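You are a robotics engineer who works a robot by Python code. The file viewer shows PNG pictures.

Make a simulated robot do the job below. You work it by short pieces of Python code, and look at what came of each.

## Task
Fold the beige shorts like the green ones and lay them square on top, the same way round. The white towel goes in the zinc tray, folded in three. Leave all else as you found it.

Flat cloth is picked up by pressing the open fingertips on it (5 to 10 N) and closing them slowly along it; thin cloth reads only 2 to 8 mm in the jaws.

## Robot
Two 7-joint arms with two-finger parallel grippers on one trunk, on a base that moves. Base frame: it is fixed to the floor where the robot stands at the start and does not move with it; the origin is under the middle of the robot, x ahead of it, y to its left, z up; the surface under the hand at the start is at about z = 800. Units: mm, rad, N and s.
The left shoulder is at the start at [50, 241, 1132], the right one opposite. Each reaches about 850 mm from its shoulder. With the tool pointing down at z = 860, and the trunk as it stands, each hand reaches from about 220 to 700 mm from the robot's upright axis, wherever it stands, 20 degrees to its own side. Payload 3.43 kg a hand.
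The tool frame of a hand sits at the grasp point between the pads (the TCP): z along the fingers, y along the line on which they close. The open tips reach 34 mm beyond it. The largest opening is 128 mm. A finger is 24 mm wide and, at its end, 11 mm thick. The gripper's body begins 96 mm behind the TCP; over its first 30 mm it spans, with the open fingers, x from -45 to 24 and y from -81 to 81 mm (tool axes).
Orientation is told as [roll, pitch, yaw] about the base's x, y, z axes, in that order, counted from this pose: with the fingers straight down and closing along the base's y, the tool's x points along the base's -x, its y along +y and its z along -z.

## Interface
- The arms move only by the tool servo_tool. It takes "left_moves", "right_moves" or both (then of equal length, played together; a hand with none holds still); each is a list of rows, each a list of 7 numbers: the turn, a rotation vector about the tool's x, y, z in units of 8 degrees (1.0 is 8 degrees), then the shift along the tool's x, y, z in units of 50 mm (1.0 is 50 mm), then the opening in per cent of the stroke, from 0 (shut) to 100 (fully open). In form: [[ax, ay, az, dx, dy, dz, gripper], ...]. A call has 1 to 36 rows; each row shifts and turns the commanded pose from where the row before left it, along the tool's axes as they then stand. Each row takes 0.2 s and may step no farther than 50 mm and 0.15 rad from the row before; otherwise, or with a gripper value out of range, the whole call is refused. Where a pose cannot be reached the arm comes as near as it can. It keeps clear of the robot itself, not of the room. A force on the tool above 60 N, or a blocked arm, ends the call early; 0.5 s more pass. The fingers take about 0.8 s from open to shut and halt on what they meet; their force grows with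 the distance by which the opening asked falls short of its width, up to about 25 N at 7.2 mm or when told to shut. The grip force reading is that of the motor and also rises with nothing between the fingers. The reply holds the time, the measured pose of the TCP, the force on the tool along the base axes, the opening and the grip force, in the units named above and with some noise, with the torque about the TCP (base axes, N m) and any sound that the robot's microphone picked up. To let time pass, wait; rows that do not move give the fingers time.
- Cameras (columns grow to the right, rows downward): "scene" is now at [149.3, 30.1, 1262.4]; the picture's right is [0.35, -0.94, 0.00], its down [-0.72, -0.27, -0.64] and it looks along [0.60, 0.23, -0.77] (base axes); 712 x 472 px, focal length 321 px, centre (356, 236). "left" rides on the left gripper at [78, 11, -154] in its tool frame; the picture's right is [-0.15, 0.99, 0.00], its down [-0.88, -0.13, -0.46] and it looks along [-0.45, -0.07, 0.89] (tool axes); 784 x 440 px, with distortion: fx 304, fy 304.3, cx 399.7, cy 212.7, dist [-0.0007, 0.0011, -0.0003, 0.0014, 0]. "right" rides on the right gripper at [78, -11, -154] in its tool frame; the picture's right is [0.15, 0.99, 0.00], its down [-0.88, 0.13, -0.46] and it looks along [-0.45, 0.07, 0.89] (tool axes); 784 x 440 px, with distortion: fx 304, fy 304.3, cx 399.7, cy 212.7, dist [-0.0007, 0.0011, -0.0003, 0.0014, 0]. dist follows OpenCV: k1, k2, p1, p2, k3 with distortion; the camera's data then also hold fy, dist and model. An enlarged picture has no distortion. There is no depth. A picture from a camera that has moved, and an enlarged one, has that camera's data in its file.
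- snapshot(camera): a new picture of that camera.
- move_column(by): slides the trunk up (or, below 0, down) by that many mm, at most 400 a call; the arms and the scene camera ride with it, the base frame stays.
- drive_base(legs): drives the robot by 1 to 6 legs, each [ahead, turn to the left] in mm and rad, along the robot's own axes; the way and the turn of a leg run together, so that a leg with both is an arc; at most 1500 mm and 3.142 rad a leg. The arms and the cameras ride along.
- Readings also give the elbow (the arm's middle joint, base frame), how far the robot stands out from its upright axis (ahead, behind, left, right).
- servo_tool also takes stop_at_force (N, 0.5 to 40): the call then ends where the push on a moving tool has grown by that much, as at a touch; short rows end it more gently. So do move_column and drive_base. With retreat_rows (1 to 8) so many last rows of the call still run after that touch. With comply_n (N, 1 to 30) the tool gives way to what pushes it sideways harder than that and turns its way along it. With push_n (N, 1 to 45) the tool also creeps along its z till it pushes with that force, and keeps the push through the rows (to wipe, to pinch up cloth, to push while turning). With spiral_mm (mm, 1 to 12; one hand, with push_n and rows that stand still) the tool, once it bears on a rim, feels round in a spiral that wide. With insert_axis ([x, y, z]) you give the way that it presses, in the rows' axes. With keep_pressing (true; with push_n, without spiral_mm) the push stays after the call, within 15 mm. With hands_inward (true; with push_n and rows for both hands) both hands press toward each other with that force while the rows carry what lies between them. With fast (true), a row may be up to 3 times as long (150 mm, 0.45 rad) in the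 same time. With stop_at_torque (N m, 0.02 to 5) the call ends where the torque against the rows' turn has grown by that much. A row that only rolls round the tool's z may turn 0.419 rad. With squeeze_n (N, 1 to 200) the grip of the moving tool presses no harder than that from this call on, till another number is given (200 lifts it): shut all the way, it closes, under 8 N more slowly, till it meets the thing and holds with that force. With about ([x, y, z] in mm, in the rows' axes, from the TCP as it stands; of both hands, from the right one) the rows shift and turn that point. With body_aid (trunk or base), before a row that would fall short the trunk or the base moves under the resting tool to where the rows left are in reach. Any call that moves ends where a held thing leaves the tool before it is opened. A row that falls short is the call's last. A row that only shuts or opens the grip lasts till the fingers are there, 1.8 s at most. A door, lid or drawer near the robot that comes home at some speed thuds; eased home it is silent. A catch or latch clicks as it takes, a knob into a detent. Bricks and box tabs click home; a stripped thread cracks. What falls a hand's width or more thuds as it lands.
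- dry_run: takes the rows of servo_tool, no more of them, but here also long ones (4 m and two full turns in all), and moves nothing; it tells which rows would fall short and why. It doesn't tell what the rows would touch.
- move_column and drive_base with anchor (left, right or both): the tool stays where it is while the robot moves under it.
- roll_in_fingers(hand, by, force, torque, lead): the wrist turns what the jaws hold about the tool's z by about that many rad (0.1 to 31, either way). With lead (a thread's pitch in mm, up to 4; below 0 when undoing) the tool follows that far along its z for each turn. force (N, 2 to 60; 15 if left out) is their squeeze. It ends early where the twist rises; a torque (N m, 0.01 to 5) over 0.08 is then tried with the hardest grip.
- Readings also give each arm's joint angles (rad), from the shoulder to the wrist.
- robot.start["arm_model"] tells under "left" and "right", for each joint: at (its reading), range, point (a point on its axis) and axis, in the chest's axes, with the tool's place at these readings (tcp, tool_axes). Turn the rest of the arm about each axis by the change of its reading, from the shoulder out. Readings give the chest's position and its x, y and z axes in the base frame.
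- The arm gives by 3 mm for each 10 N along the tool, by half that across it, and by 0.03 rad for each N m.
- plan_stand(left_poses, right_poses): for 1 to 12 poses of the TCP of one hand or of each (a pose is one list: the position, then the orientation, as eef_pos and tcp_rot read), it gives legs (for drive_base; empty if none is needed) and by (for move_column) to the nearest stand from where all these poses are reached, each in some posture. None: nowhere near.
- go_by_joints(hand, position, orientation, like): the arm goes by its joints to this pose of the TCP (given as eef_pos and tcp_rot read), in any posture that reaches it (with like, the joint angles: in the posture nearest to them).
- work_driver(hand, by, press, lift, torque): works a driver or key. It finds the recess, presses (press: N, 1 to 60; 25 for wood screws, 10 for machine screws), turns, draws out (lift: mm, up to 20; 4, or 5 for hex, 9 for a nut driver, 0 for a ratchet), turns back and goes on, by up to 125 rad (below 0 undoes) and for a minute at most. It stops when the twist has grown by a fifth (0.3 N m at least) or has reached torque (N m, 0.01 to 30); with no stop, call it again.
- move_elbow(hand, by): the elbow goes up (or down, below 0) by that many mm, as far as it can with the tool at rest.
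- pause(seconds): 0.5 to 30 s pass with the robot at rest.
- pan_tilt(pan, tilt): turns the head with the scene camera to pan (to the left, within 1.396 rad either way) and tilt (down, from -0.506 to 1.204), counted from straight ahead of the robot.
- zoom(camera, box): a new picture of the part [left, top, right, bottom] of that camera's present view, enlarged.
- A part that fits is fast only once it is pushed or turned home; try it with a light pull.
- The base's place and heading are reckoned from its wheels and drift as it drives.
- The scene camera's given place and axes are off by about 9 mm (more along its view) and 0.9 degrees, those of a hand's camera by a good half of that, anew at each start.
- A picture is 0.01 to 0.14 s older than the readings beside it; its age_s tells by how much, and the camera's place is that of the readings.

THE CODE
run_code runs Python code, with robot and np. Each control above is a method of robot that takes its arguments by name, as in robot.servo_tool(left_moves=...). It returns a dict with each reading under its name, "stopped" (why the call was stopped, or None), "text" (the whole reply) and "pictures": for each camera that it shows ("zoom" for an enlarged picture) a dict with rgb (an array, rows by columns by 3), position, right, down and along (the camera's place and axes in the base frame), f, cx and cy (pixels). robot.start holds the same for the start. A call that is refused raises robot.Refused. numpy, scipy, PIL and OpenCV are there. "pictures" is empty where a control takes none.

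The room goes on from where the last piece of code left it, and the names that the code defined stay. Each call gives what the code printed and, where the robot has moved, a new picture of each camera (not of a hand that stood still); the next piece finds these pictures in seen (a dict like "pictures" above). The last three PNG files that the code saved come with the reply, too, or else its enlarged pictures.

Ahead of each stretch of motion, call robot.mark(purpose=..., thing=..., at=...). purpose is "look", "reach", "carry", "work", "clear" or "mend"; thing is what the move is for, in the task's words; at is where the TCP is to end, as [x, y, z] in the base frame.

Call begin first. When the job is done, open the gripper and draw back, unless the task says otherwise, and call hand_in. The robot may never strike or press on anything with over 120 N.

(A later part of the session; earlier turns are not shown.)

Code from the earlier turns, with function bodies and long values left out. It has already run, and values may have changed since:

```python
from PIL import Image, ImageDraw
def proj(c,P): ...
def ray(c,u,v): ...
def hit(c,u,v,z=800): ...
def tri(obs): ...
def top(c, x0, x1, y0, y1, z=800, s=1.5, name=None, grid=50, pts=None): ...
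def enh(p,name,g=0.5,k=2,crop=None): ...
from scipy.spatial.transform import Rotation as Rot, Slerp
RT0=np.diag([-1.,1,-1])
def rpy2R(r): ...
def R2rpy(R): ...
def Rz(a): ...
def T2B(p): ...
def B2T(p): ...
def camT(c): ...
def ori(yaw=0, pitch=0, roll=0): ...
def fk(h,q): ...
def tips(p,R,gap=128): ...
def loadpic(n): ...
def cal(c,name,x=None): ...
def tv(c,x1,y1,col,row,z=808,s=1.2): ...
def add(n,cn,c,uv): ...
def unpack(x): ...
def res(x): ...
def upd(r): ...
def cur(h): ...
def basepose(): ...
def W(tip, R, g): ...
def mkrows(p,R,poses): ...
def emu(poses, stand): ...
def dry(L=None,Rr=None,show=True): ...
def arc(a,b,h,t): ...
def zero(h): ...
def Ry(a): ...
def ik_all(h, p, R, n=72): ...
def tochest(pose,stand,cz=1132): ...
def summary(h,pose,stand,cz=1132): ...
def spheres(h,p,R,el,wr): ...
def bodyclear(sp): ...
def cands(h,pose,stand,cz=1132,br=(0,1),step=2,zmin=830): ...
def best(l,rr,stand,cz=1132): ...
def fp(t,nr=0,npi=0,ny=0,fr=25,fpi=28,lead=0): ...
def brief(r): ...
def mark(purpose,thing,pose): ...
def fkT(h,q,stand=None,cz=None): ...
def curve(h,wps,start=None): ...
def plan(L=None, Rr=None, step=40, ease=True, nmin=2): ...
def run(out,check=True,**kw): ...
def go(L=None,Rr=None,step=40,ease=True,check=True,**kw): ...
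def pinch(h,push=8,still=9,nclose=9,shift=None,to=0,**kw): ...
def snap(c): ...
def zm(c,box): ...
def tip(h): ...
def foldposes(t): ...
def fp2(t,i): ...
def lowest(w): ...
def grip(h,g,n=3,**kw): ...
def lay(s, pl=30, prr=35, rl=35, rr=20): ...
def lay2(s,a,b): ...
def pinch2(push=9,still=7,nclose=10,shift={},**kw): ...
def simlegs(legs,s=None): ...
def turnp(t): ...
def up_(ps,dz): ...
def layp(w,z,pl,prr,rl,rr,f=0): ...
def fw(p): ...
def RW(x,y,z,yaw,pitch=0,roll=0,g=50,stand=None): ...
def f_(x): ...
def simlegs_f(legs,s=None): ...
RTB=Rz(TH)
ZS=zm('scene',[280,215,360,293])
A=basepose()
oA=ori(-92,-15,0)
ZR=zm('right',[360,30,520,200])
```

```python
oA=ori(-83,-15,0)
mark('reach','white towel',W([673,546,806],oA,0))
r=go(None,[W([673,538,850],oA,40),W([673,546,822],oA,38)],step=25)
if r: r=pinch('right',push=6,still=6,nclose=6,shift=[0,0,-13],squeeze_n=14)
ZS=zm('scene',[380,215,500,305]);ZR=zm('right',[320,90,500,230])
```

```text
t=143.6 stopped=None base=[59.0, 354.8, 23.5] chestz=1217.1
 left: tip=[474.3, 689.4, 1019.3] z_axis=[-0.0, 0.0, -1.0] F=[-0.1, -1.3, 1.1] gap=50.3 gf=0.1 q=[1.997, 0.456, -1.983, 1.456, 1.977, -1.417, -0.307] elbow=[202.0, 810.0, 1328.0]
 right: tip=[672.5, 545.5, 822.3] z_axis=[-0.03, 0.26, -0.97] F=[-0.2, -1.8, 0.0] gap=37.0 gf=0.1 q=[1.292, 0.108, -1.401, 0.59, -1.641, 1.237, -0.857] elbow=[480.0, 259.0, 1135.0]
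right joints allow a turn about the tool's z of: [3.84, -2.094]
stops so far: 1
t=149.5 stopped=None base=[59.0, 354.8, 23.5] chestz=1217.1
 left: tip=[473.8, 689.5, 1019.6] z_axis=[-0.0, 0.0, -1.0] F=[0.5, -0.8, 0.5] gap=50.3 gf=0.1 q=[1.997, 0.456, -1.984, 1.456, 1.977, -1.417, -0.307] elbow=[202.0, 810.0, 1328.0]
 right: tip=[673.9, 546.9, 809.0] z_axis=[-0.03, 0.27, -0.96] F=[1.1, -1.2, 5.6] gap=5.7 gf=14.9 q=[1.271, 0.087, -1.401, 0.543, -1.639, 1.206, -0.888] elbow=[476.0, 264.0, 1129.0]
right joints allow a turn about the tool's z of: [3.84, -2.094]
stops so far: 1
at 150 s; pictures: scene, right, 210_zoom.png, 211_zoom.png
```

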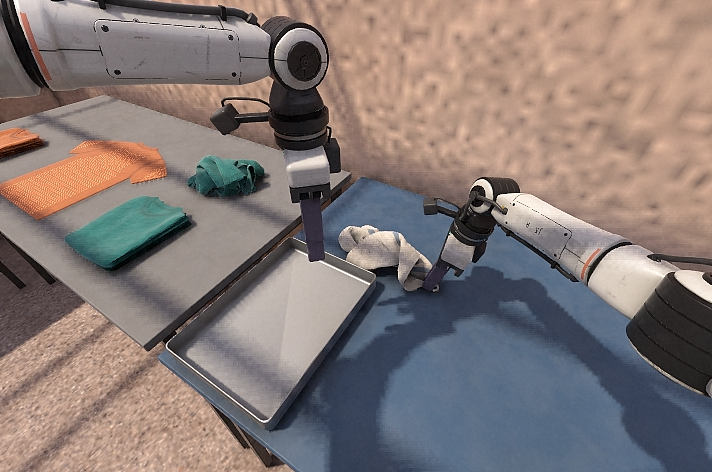

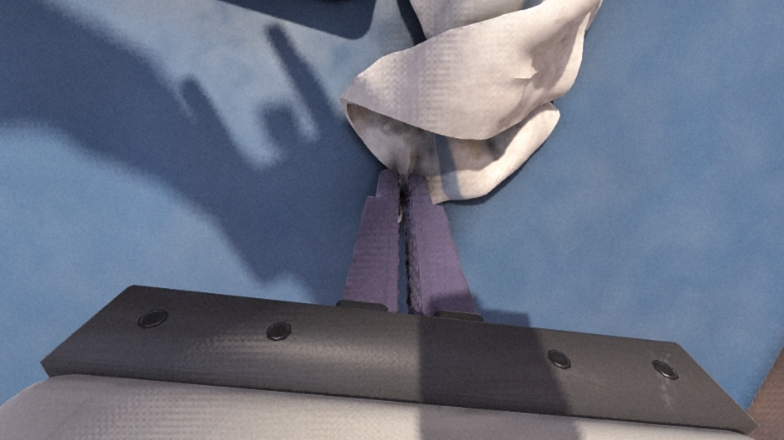

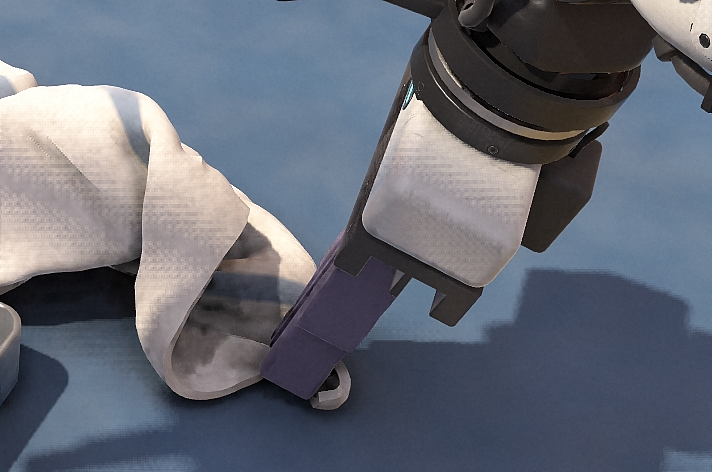

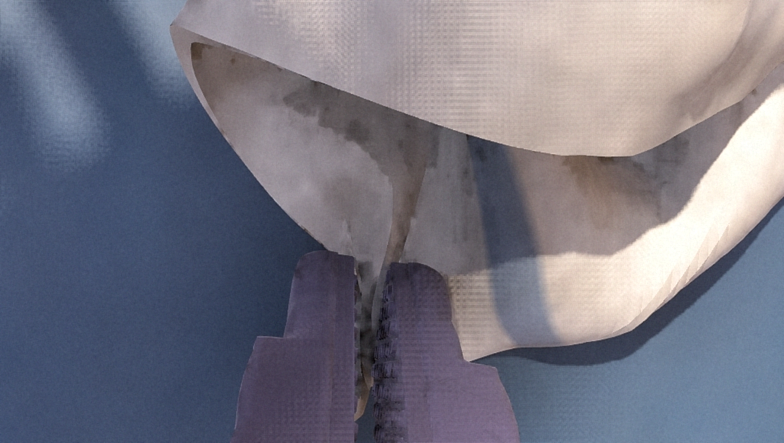

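```python
wr=[W([672,520,900],ori(-85,-15,0),0),W([650,440,1080],ori(-90,-18,0),0),W([610,390,1240],ori(-90,-25,0),0)]
mark('work','white towel',wr[-1])
r=go(None,wr,step=32)
ZS=zm('scene',[370,0,640,330])
```

```text
t=153.9 stopped=None base=[59.0, 354.8, 23.5] chestz=1217.1
 left: tip=[474.5, 689.5, 1019.4] z_axis=[-0.0, 0.0, -1.0] F=[-1.0, -1.6, -0.5] gap=50.3 gf=0.0 q=[1.997, 0.456, -1.983, 1.456, 1.977, -1.419, -0.309] elbow=[202.0, 810.0, 1328.0]
 right: tip=[610.6, 393.1, 1238.4] z_axis=[-0.01, 0.41, -0.91] F=[1.8, 0.2, 1.2] gap=5.6 gf=14.7 q=[1.878, 0.693, -1.148, 1.314, -1.278, 1.834, -0.363] elbow=[490.0, 77.0, 1301.0]
right joints allow a turn about the tool's z of: [3.491, -2.618]
stops so far: 1
at 154 s; pictures: scene, right, 215_zoom.png
```

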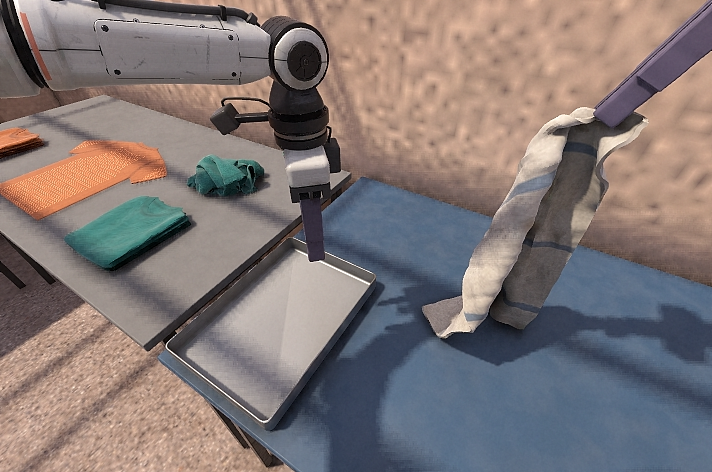

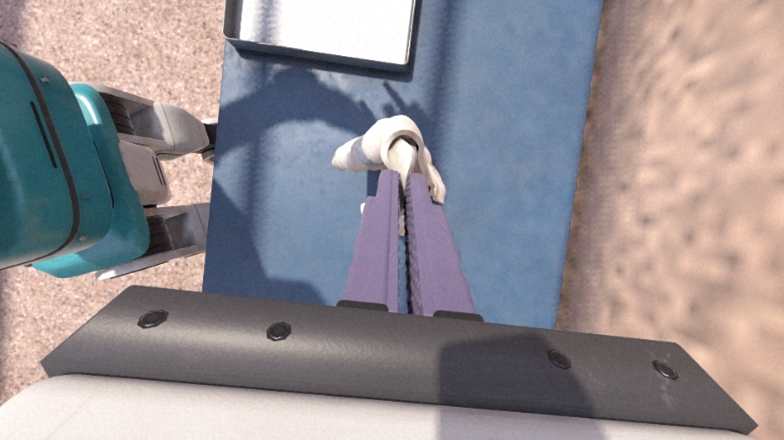

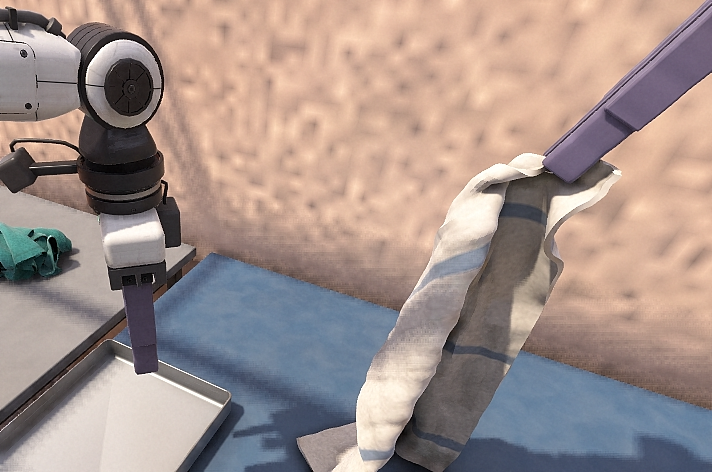

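```python
Z1_=zm('scene',[480,90,660,260]);Z2_=zm('scene',[410,200,600,350]);Z3_=zm('right',[320,90,480,240])
Image.fromarray(Z1_['rgb']).resize((1424,944),Image.LANCZOS).save('a.png');Image.fromarray(Z2_['rgb']).resize((1424,944),Image.LANCZOS).save('b.png');Image.fromarray(Z3_['rgb']).save('c.png')
```

```text
at 157 s; pictures: a.png, b.png, c.png
```

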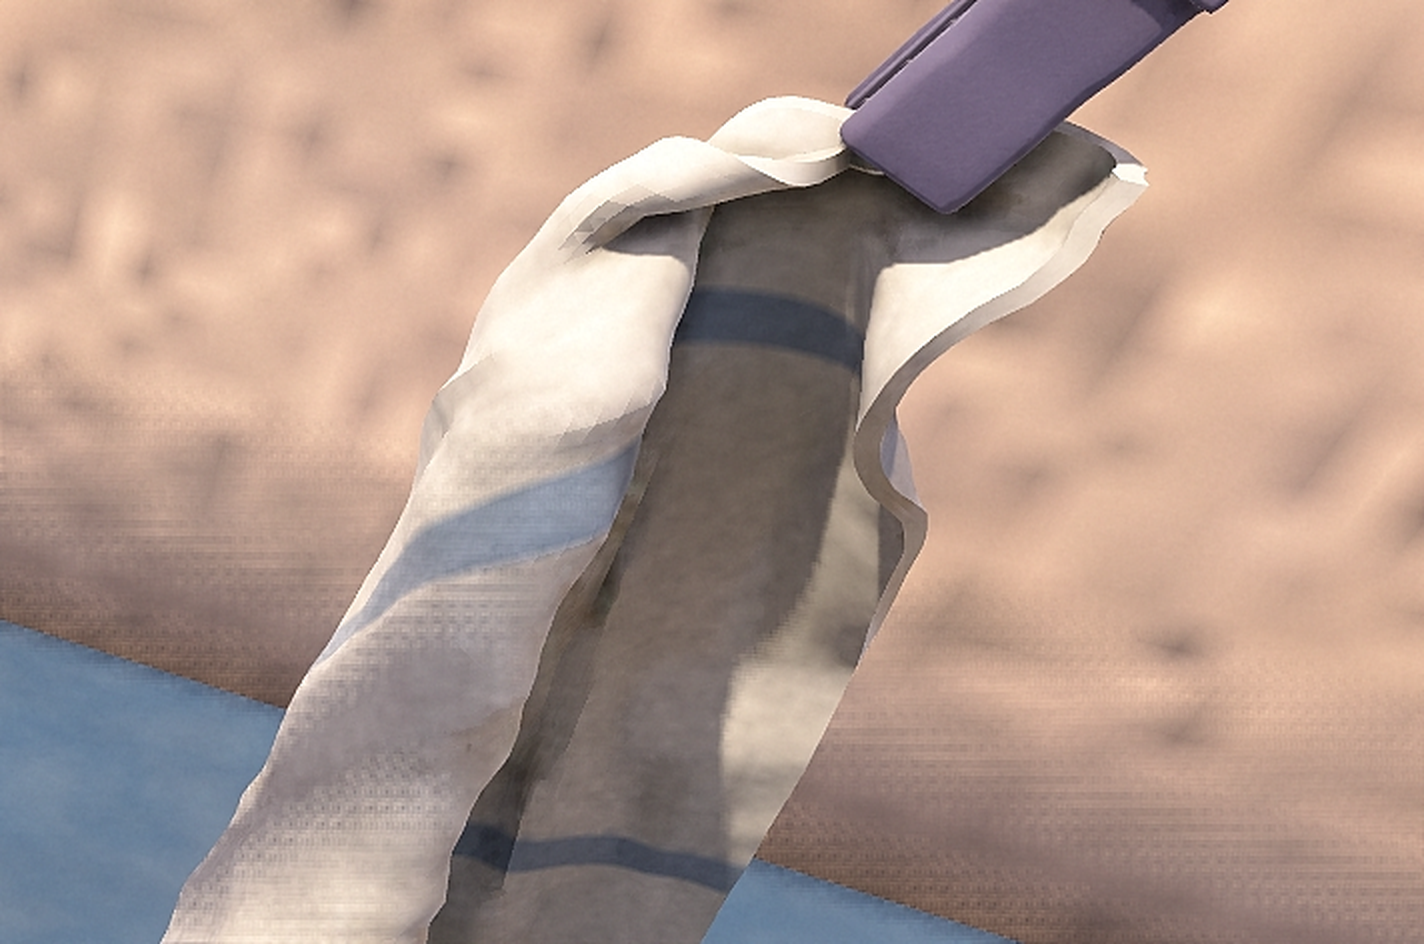

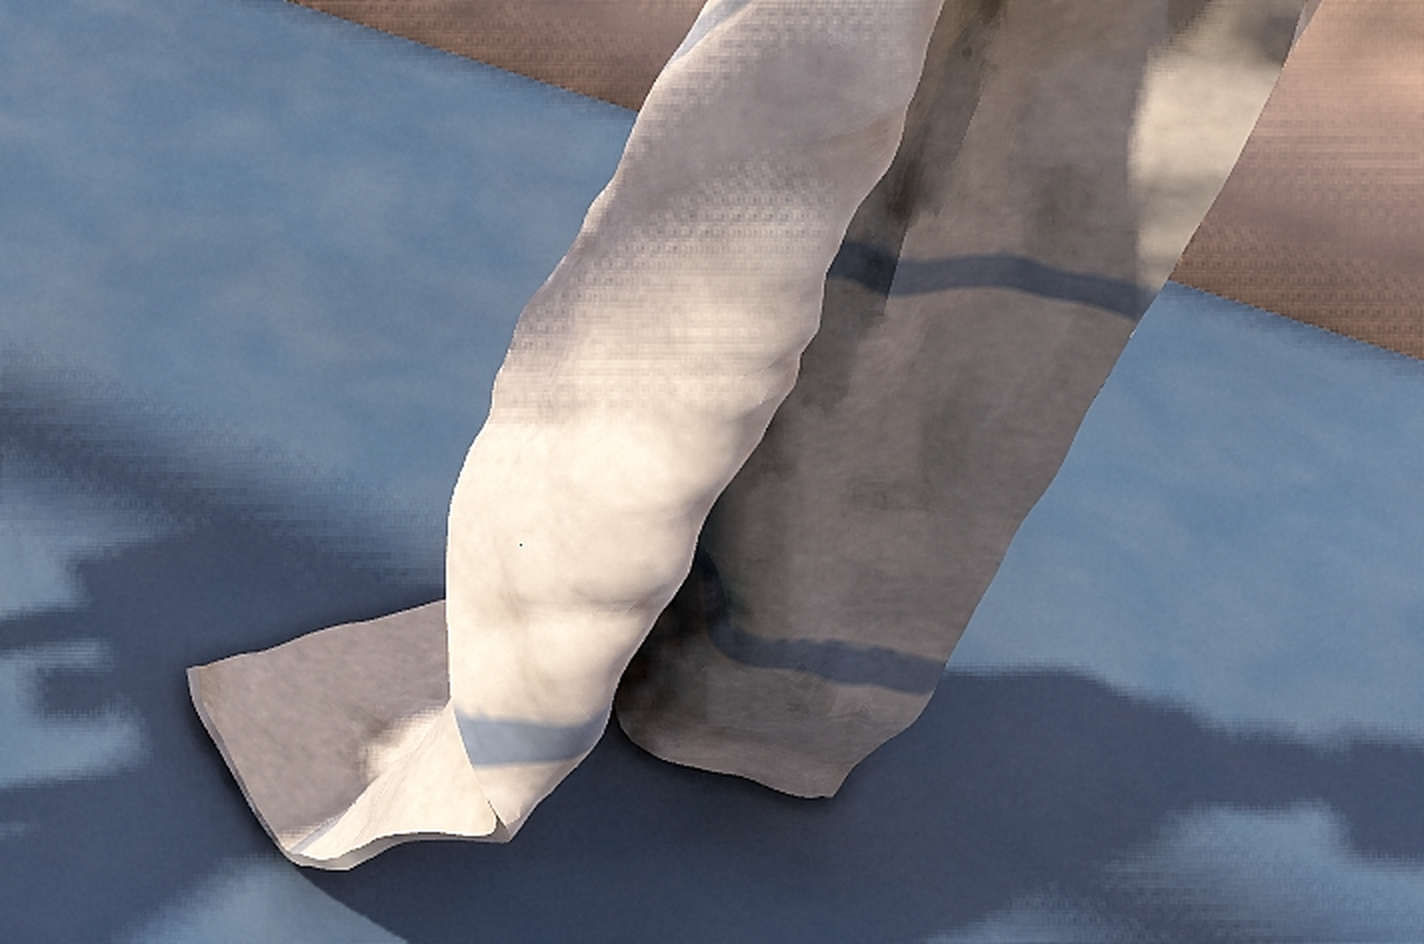

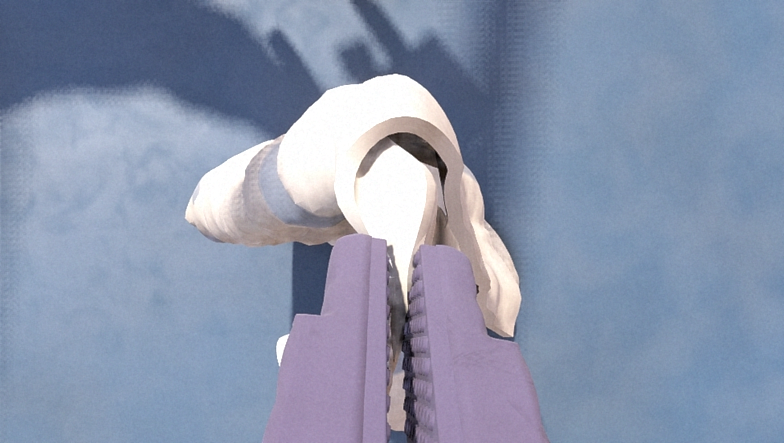

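```python
SS=snap('scene');SR=snap('right');SL=snap('left')
def along(c,u,v,zs): return [B2T(hit(c,u,v,zz)).round().tolist() for zz in zs]
zs=[1200,1150,1100,1050,1000,950]
for q in along(Z3_,515,335,zs): print(q,(proj(Z1_,T2B(q))[0]*2).round(),proj(SL,T2B(q))[0].round())
print('C',along(Z2_,95,334,[806,820]),'D',along(Z2_,415,398,[806,830,860]),'hem fold',along(Z2_,253,420,[806,830]))
Image.fromarray(SL['rgb']).save('a.png')
I=Image.fromarray(SS['rgb']);I.save('b.png')
```

```text
[647.0, 387.0, 1200.0] [829. 285.] [324. 810.]
[657.0, 387.0, 1150.0] [730. 469.] [350. 666.]
[666.0, 387.0, 1100.0] [647. 624.] [366. 572.]
[676.0, 387.0, 1050.0] [577. 752.] [378. 505.]
[686.0, 388.0, 1000.0] [515. 861.] [388. 455.]
[696.0, 388.0, 950.0] [464. 956.] [395. 416.]
C [[617.0, 533.0, 806.0], [606.0, 531.0, 820.0]] D [[678.0, 341.0, 806.0], [658.0, 345.0, 830.0], [632.0, 349.0, 860.0]] hem fold [[608.0, 423.0, 806.0], [591.0, 424.0, 830.0]]
at 157 s; pictures: a.png, b.png
```

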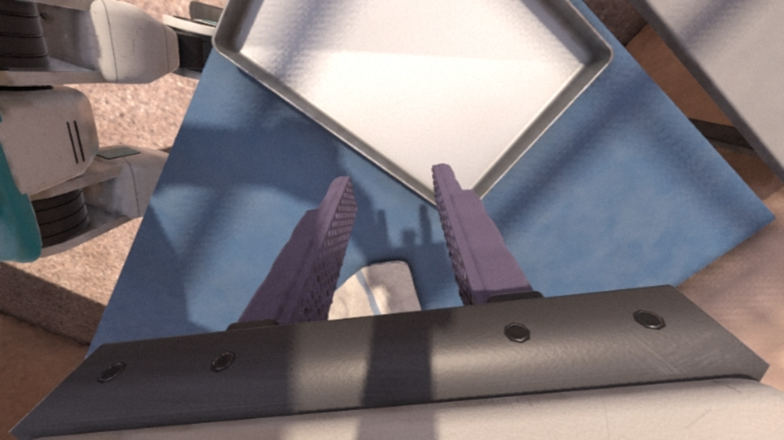

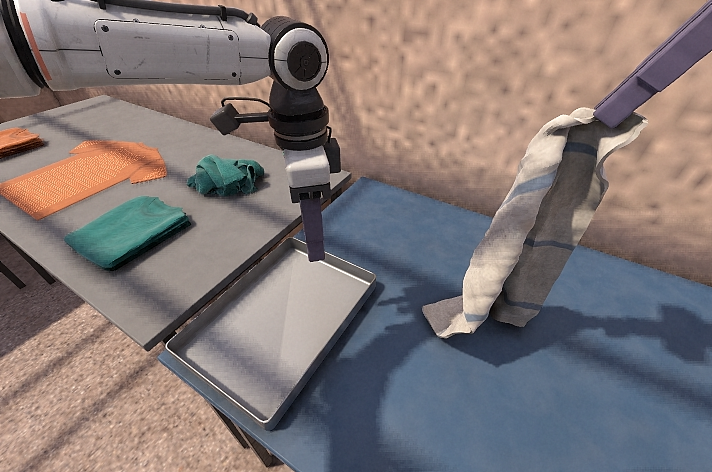

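```python
R1=cur('right')[1];R1T=RTB.T@R1
def spin(R,a): return R@Rz(np.radians(a))
for tp in([490,340,1320],[520,350,1320],[470,380,1320]):
  for an in(140,160):
    wr=[W(np.array([610,393,1238])*(1-t)+np.array(tp)*t,spin(R1T,-an*t),0) for t in(.25,.5,.75,1)]
    print(tp,an,end=': ');dry(None,wr)
wl=[W([470,660,1080],ori(-70,25,0),60),W([470,590,1130],ori(-95,55,0),70)]
dry(wl,None);print(summary('left',wl[-1],basepose(),1217))
```

```text
[490, 340, 1320] 140: every row is in reach
[490, 340, 1320] 160: every row is in reach
[520, 350, 1320] 140: every row is in reach
[520, 350, 1320] 160: every row is in reach
[470, 380, 1320] 140: every row is in reach
[470, 380, 1320] 160: every row is in reach
every row is in reach
b0:40-100 b1:40-135
at 157 s; pictures: scene
```

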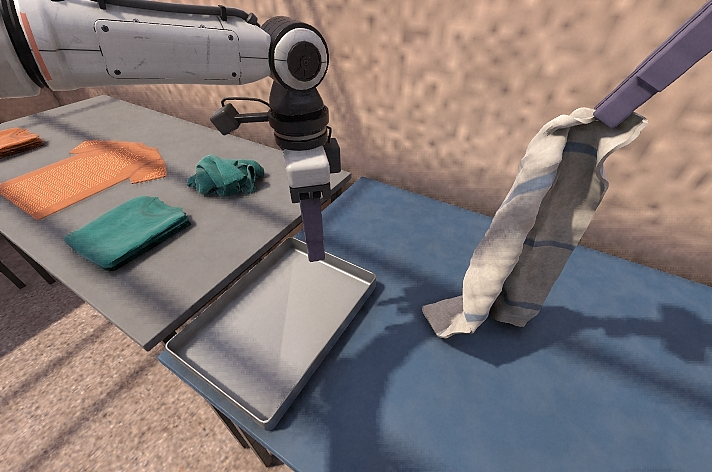

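```python
tp=np.array([510,350,1320])
wr=[W(np.array([610,393,1238])*(1-t)+tp*t,spin(R1T,-160*t),0) for t in(.25,.5,.75,1)]
wl=[W(np.array([474,689,1019])*(1-t)+np.array([490,570,1135])*t,ori(-50-42*t,55*t,0),50+14*t) for t in(.25,.5,.75,1)]
mark('work','white towel',wr[-1])
r=go(wl,wr,step=30)
```

```text
t=164.2 stopped=None base=[59.0, 354.8, 23.5] chestz=1217.0
 left: tip=[489.1, 569.5, 1135.1] z_axis=[-0.03, -0.82, -0.57] F=[0.1, -0.5, 1.3] gap=62.2 gf=0.1 q=[1.642, 0.541, -1.45, 1.164, 2.506, -1.518, -1.328] elbow=[203.0, 835.0, 1239.0]
 right: tip=[510.8, 350.1, 1319.4] z_axis=[-0.01, 0.42, -0.91] F=[-1.1, -2.2, -0.3] gap=5.3 gf=13.8 q=[2.086, 0.777, -1.1, 1.491, -1.047, 1.963, -2.897] elbow=[464.0, 44.0, 1340.0]
left joints allow a turn about the tool's z of: [1.745, -4.538]
right joints allow a turn about the tool's z of: [6.283, 0.0]
stops so far: 1
at 164 s; pictures: scene, right, left
```

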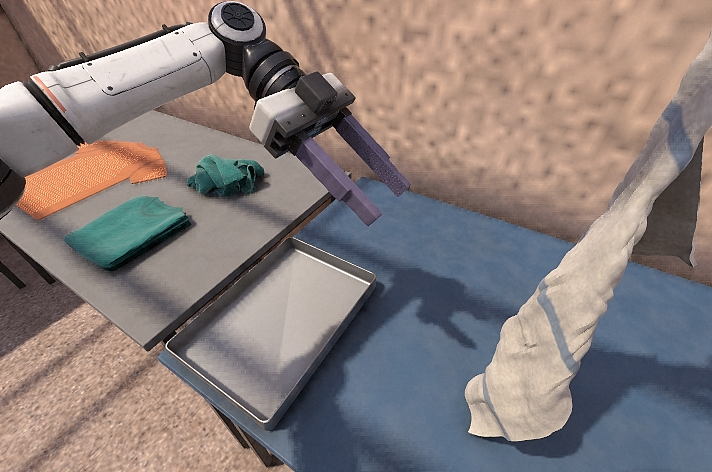

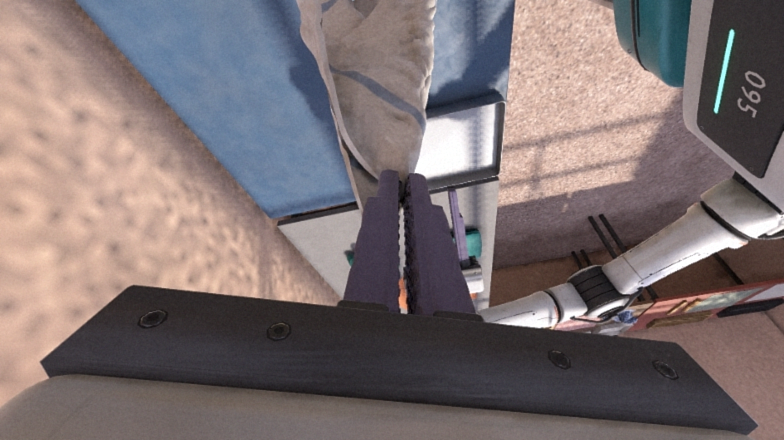

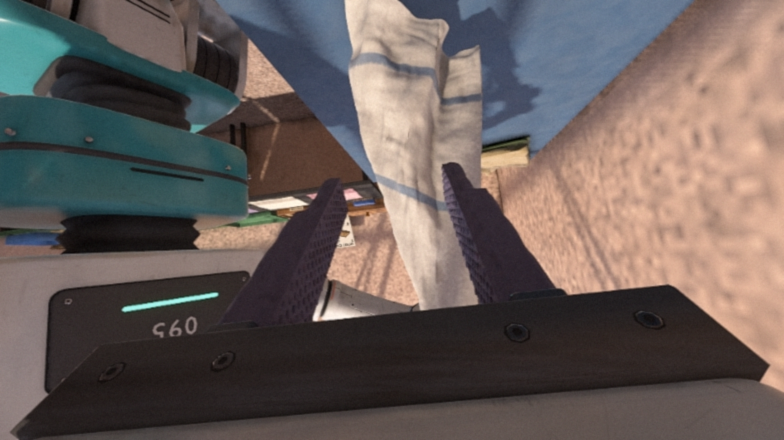

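```python
mark('look','white towel',cur('right')[0])
r=brief(robot.pan_tilt(pan=-0.35,tilt=0.62))
SS=snap('scene');SL=snap('left');SR=snap('right')
Image.fromarray(SS['rgb']).resize((1424,944),Image.LANCZOS).save('a.png')
ZL=zm('left',[300,0,560,320]);Image.fromarray(ZL['rgb']).rotate(180).resize((1568,886),Image.LANCZOS).save('b.png')
```

```text
t=165.7 stopped=None base=[59.0, 354.8, 23.5] chestz=1217.1
 left: tip=[489.2, 569.6, 1134.9] z_axis=[-0.03, -0.82, -0.57] F=[0.3, -0.7, 1.5] gap=62.2 gf=0.0 q=[1.642, 0.541, -1.452, 1.164, 2.506, -1.518, -1.326] elbow=[203.0, 835.0, 1239.0]
 right: tip=[510.4, 349.5, 1319.3] z_axis=[-0.0, 0.42, -0.91] F=[-0.9, -2.5, -0.3] gap=5.3 gf=13.8 q=[2.086, 0.778, -1.096, 1.496, -1.049, 1.963, -2.899] elbow=[464.0, 43.0, 1340.0]
stops so far: 1
at 167 s; pictures: scene, a.png, b.png
```

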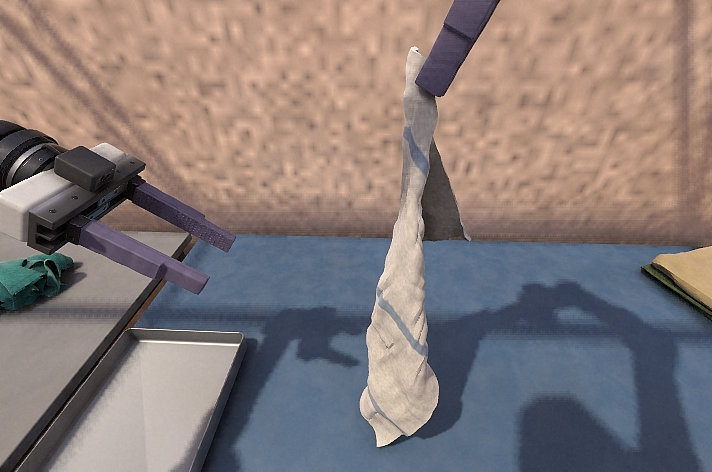

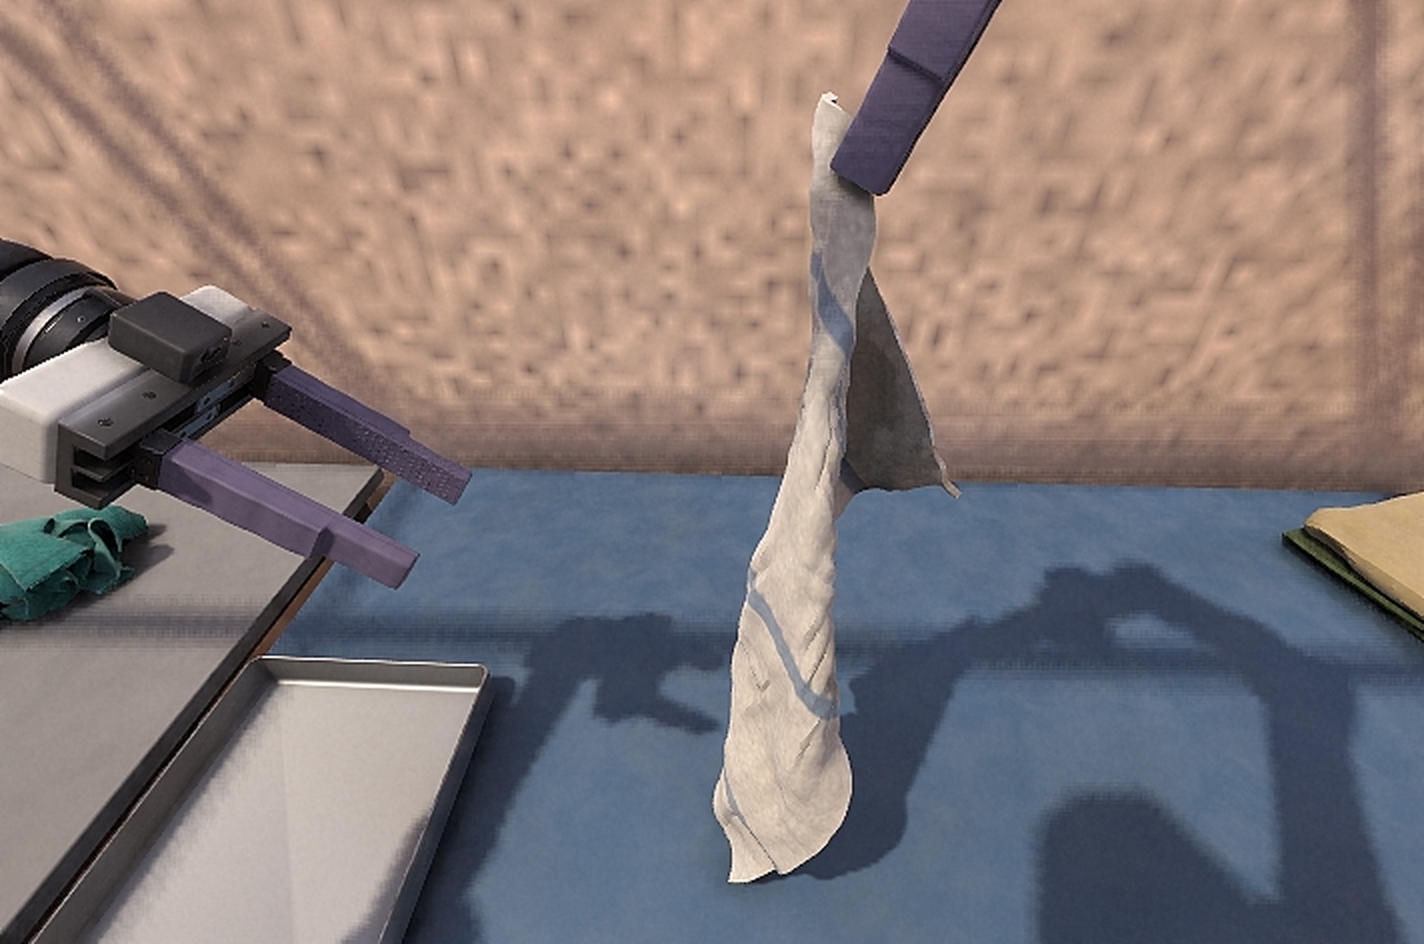

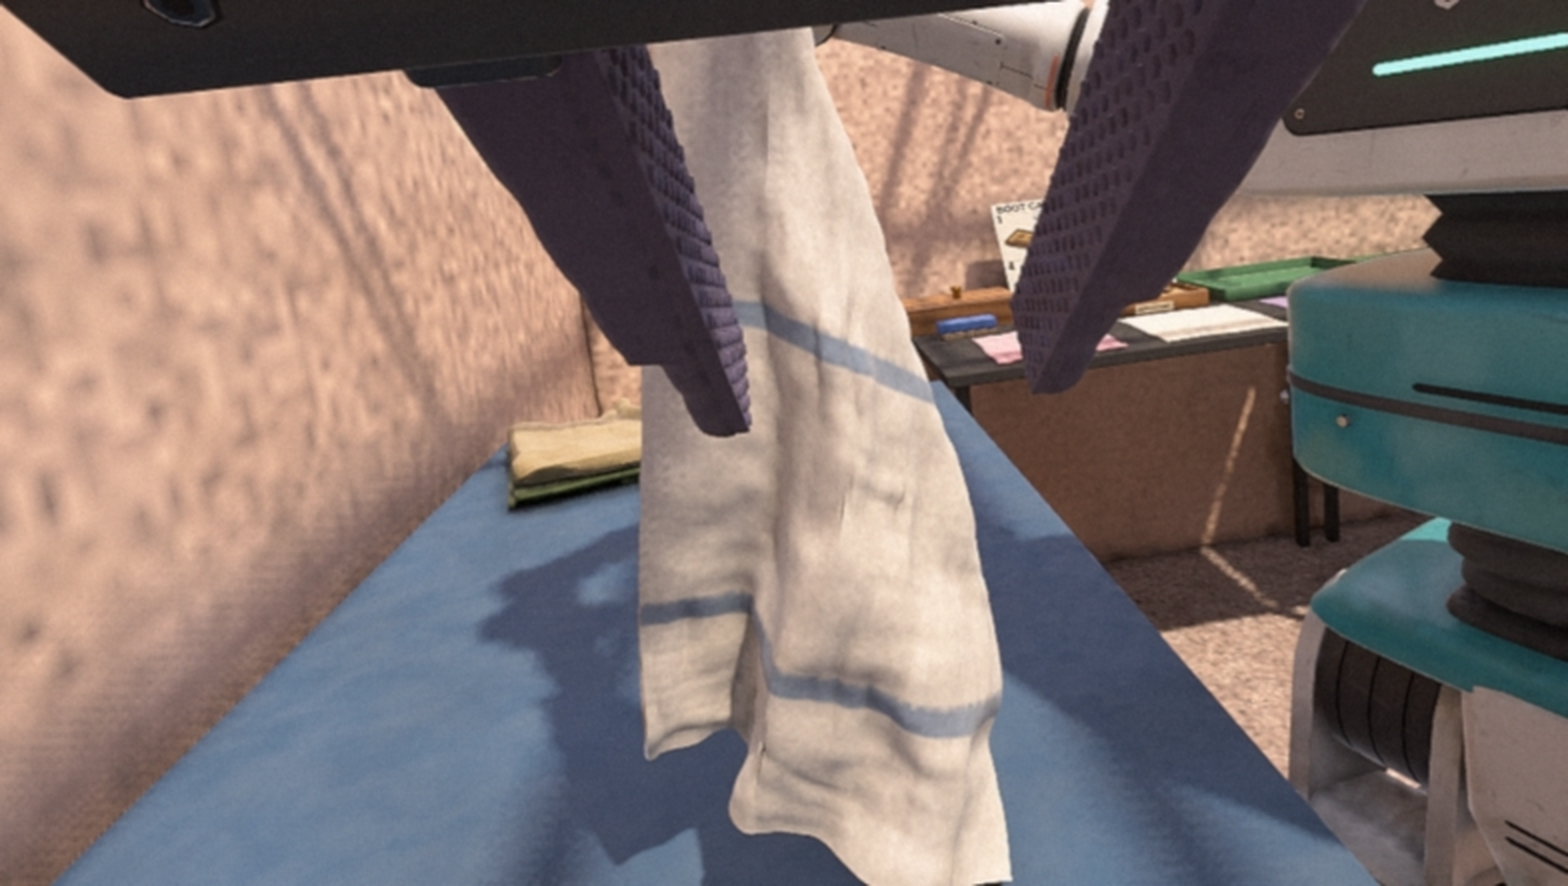

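```python
Z1_=zm('scene',[380,35,500,270]);Z3_=zm('right',[270,0,470,220])
Image.fromarray(Z1_['rgb']).resize((1424,944),Image.LANCZOS).save('a.png');Image.fromarray(Z3_['rgb']).resize((1568,886),Image.LANCZOS).save('b.png')
for zz in(1200,1150,1100,1050,1000):
    q=hit(SS,470,240,zz);print(B2T(q).round(),proj(SR,q)[0].round(),proj(SL,q)[0].round())
```

```text
[ 461.  301. 1200.] [439.  19.] [404. 269.]
[ 530.  275. 1150.] [341. -19.] [445. 231.]
[ 600.  249. 1100.] [256. -51.] [483. 197.]
[ 670.  224. 1050.] [182. -80.] [517. 167.]
[ 739.  198. 1000.] [ 115. -106.] [548. 139.]
at 167 s; pictures: a.png, b.png
```

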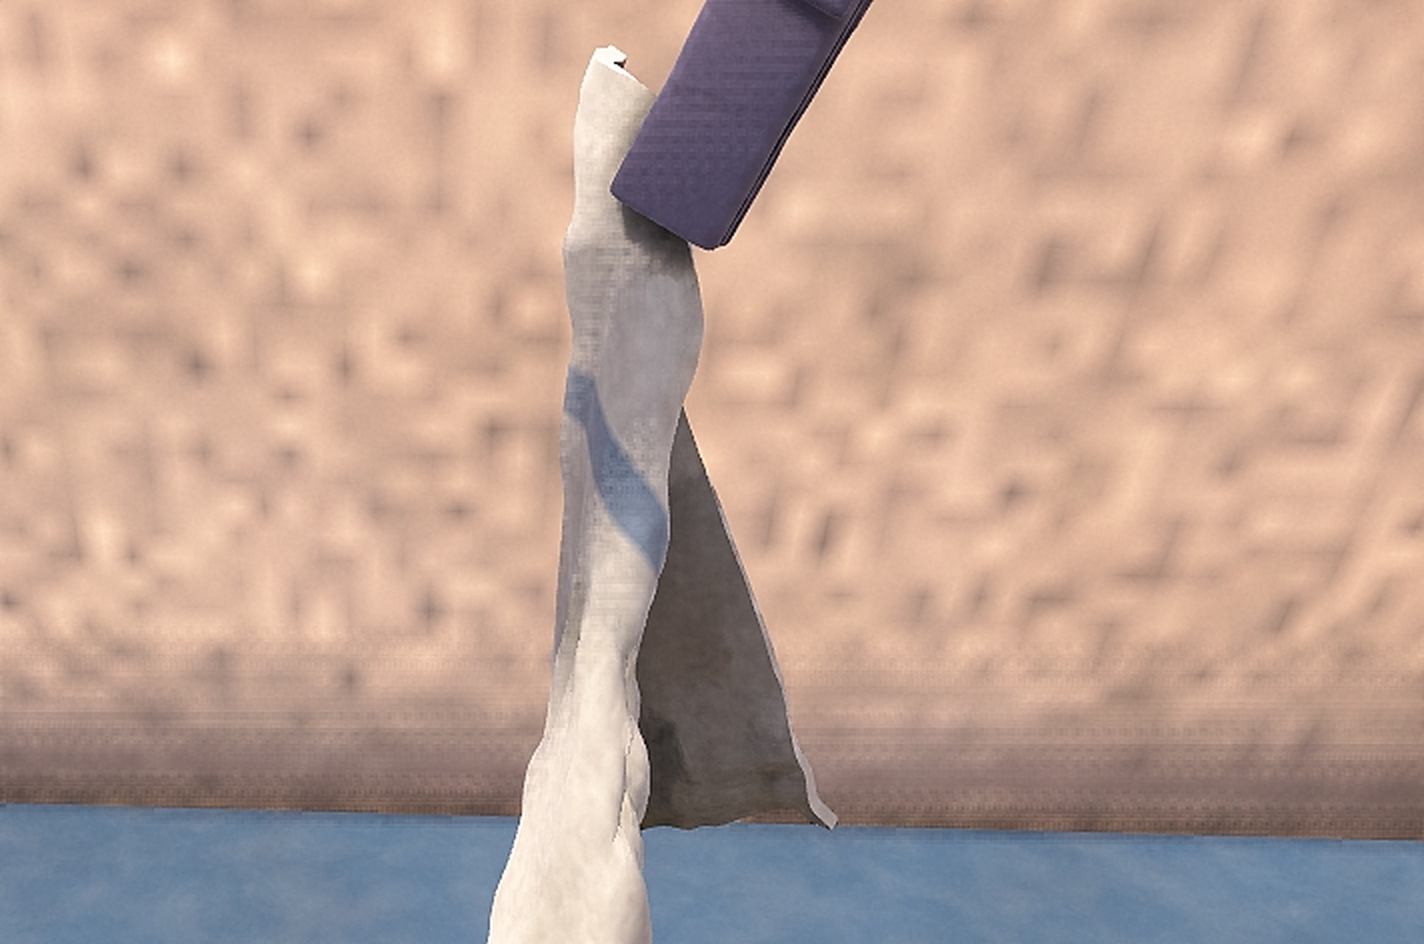

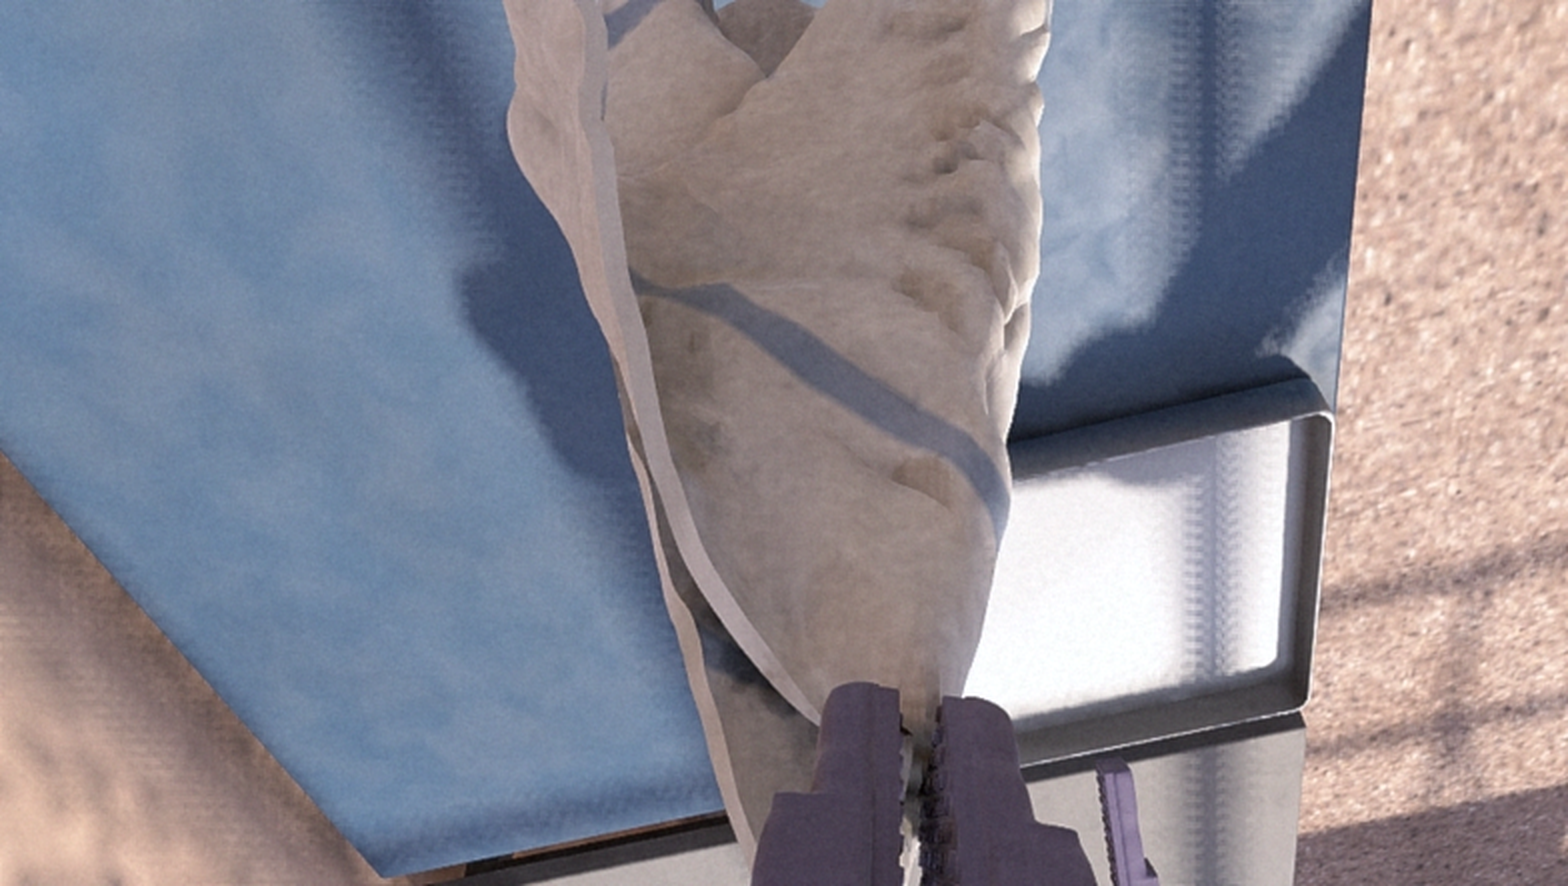

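```python
def leanR(yaw,az,lean):
    # tool with heading yaw, leaning so that the fingers point toward azimuth az
    ax=np.array([np.sin(np.radians(az)),-np.cos(np.radians(az)),0]);return Rot.from_rotvec(ax*np.radians(lean)).as_matrix()@Rz(np.radians(yaw))@RT0
print(leanR(70,90,25)[:,2],Rot.from_matrix(leanR(70,90,25).T@RTB.T@cur('right')[1]).magnitude())
wr=[W([510+20*t,350-20*t,1320+5*t],leanR(70-175*t,90-85*t,25+8*t),0) for t in(.2,.4,.6,.8,1)]
mark('work','white towel',wr[-1])
r=go(None,wr,step=28)
if r:
    robot.pause(seconds=1.0)
    SS=snap('scene');SL=snap('left');SR=snap('right')
    Image.fromarray(SS['rgb']).resize((1424,944),Image.LANCZOS).save('a.png')
    ZL=zm('left',[300,0,560,320]);Image.fromarray(ZL['rgb']).rotate(180).resize((1568,886),Image.LANCZOS).save('b.png')
```

```text
[ 0.     0.423 -0.906] 0.00888849959270826
t=175.5 stopped=None base=[59.0, 354.8, 23.5] chestz=1217.2
 left: tip=[489.2, 569.9, 1134.8] z_axis=[-0.03, -0.82, -0.57] F=[0.8, 0.3, 0.8] gap=62.2 gf=0.1 q=[1.642, 0.541, -1.452, 1.164, 2.506, -1.518, -1.326] elbow=[203.0, 835.0, 1239.0]
 right: tip=[529.8, 331.0, 1325.4] z_axis=[0.54, 0.05, -0.84] F=[0.0, -1.5, -1.7] gap=5.0 gf=14.0 q=[2.567, 0.675, -1.62, 1.772, -1.258, 1.883, 0.148] elbow=[398.0, 44.0, 1430.0]
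right joints allow a turn about the tool's z of: [2.967, -3.142]
stops so far: 1
at 178 s; pictures: scene, right, a.png, b.png
```

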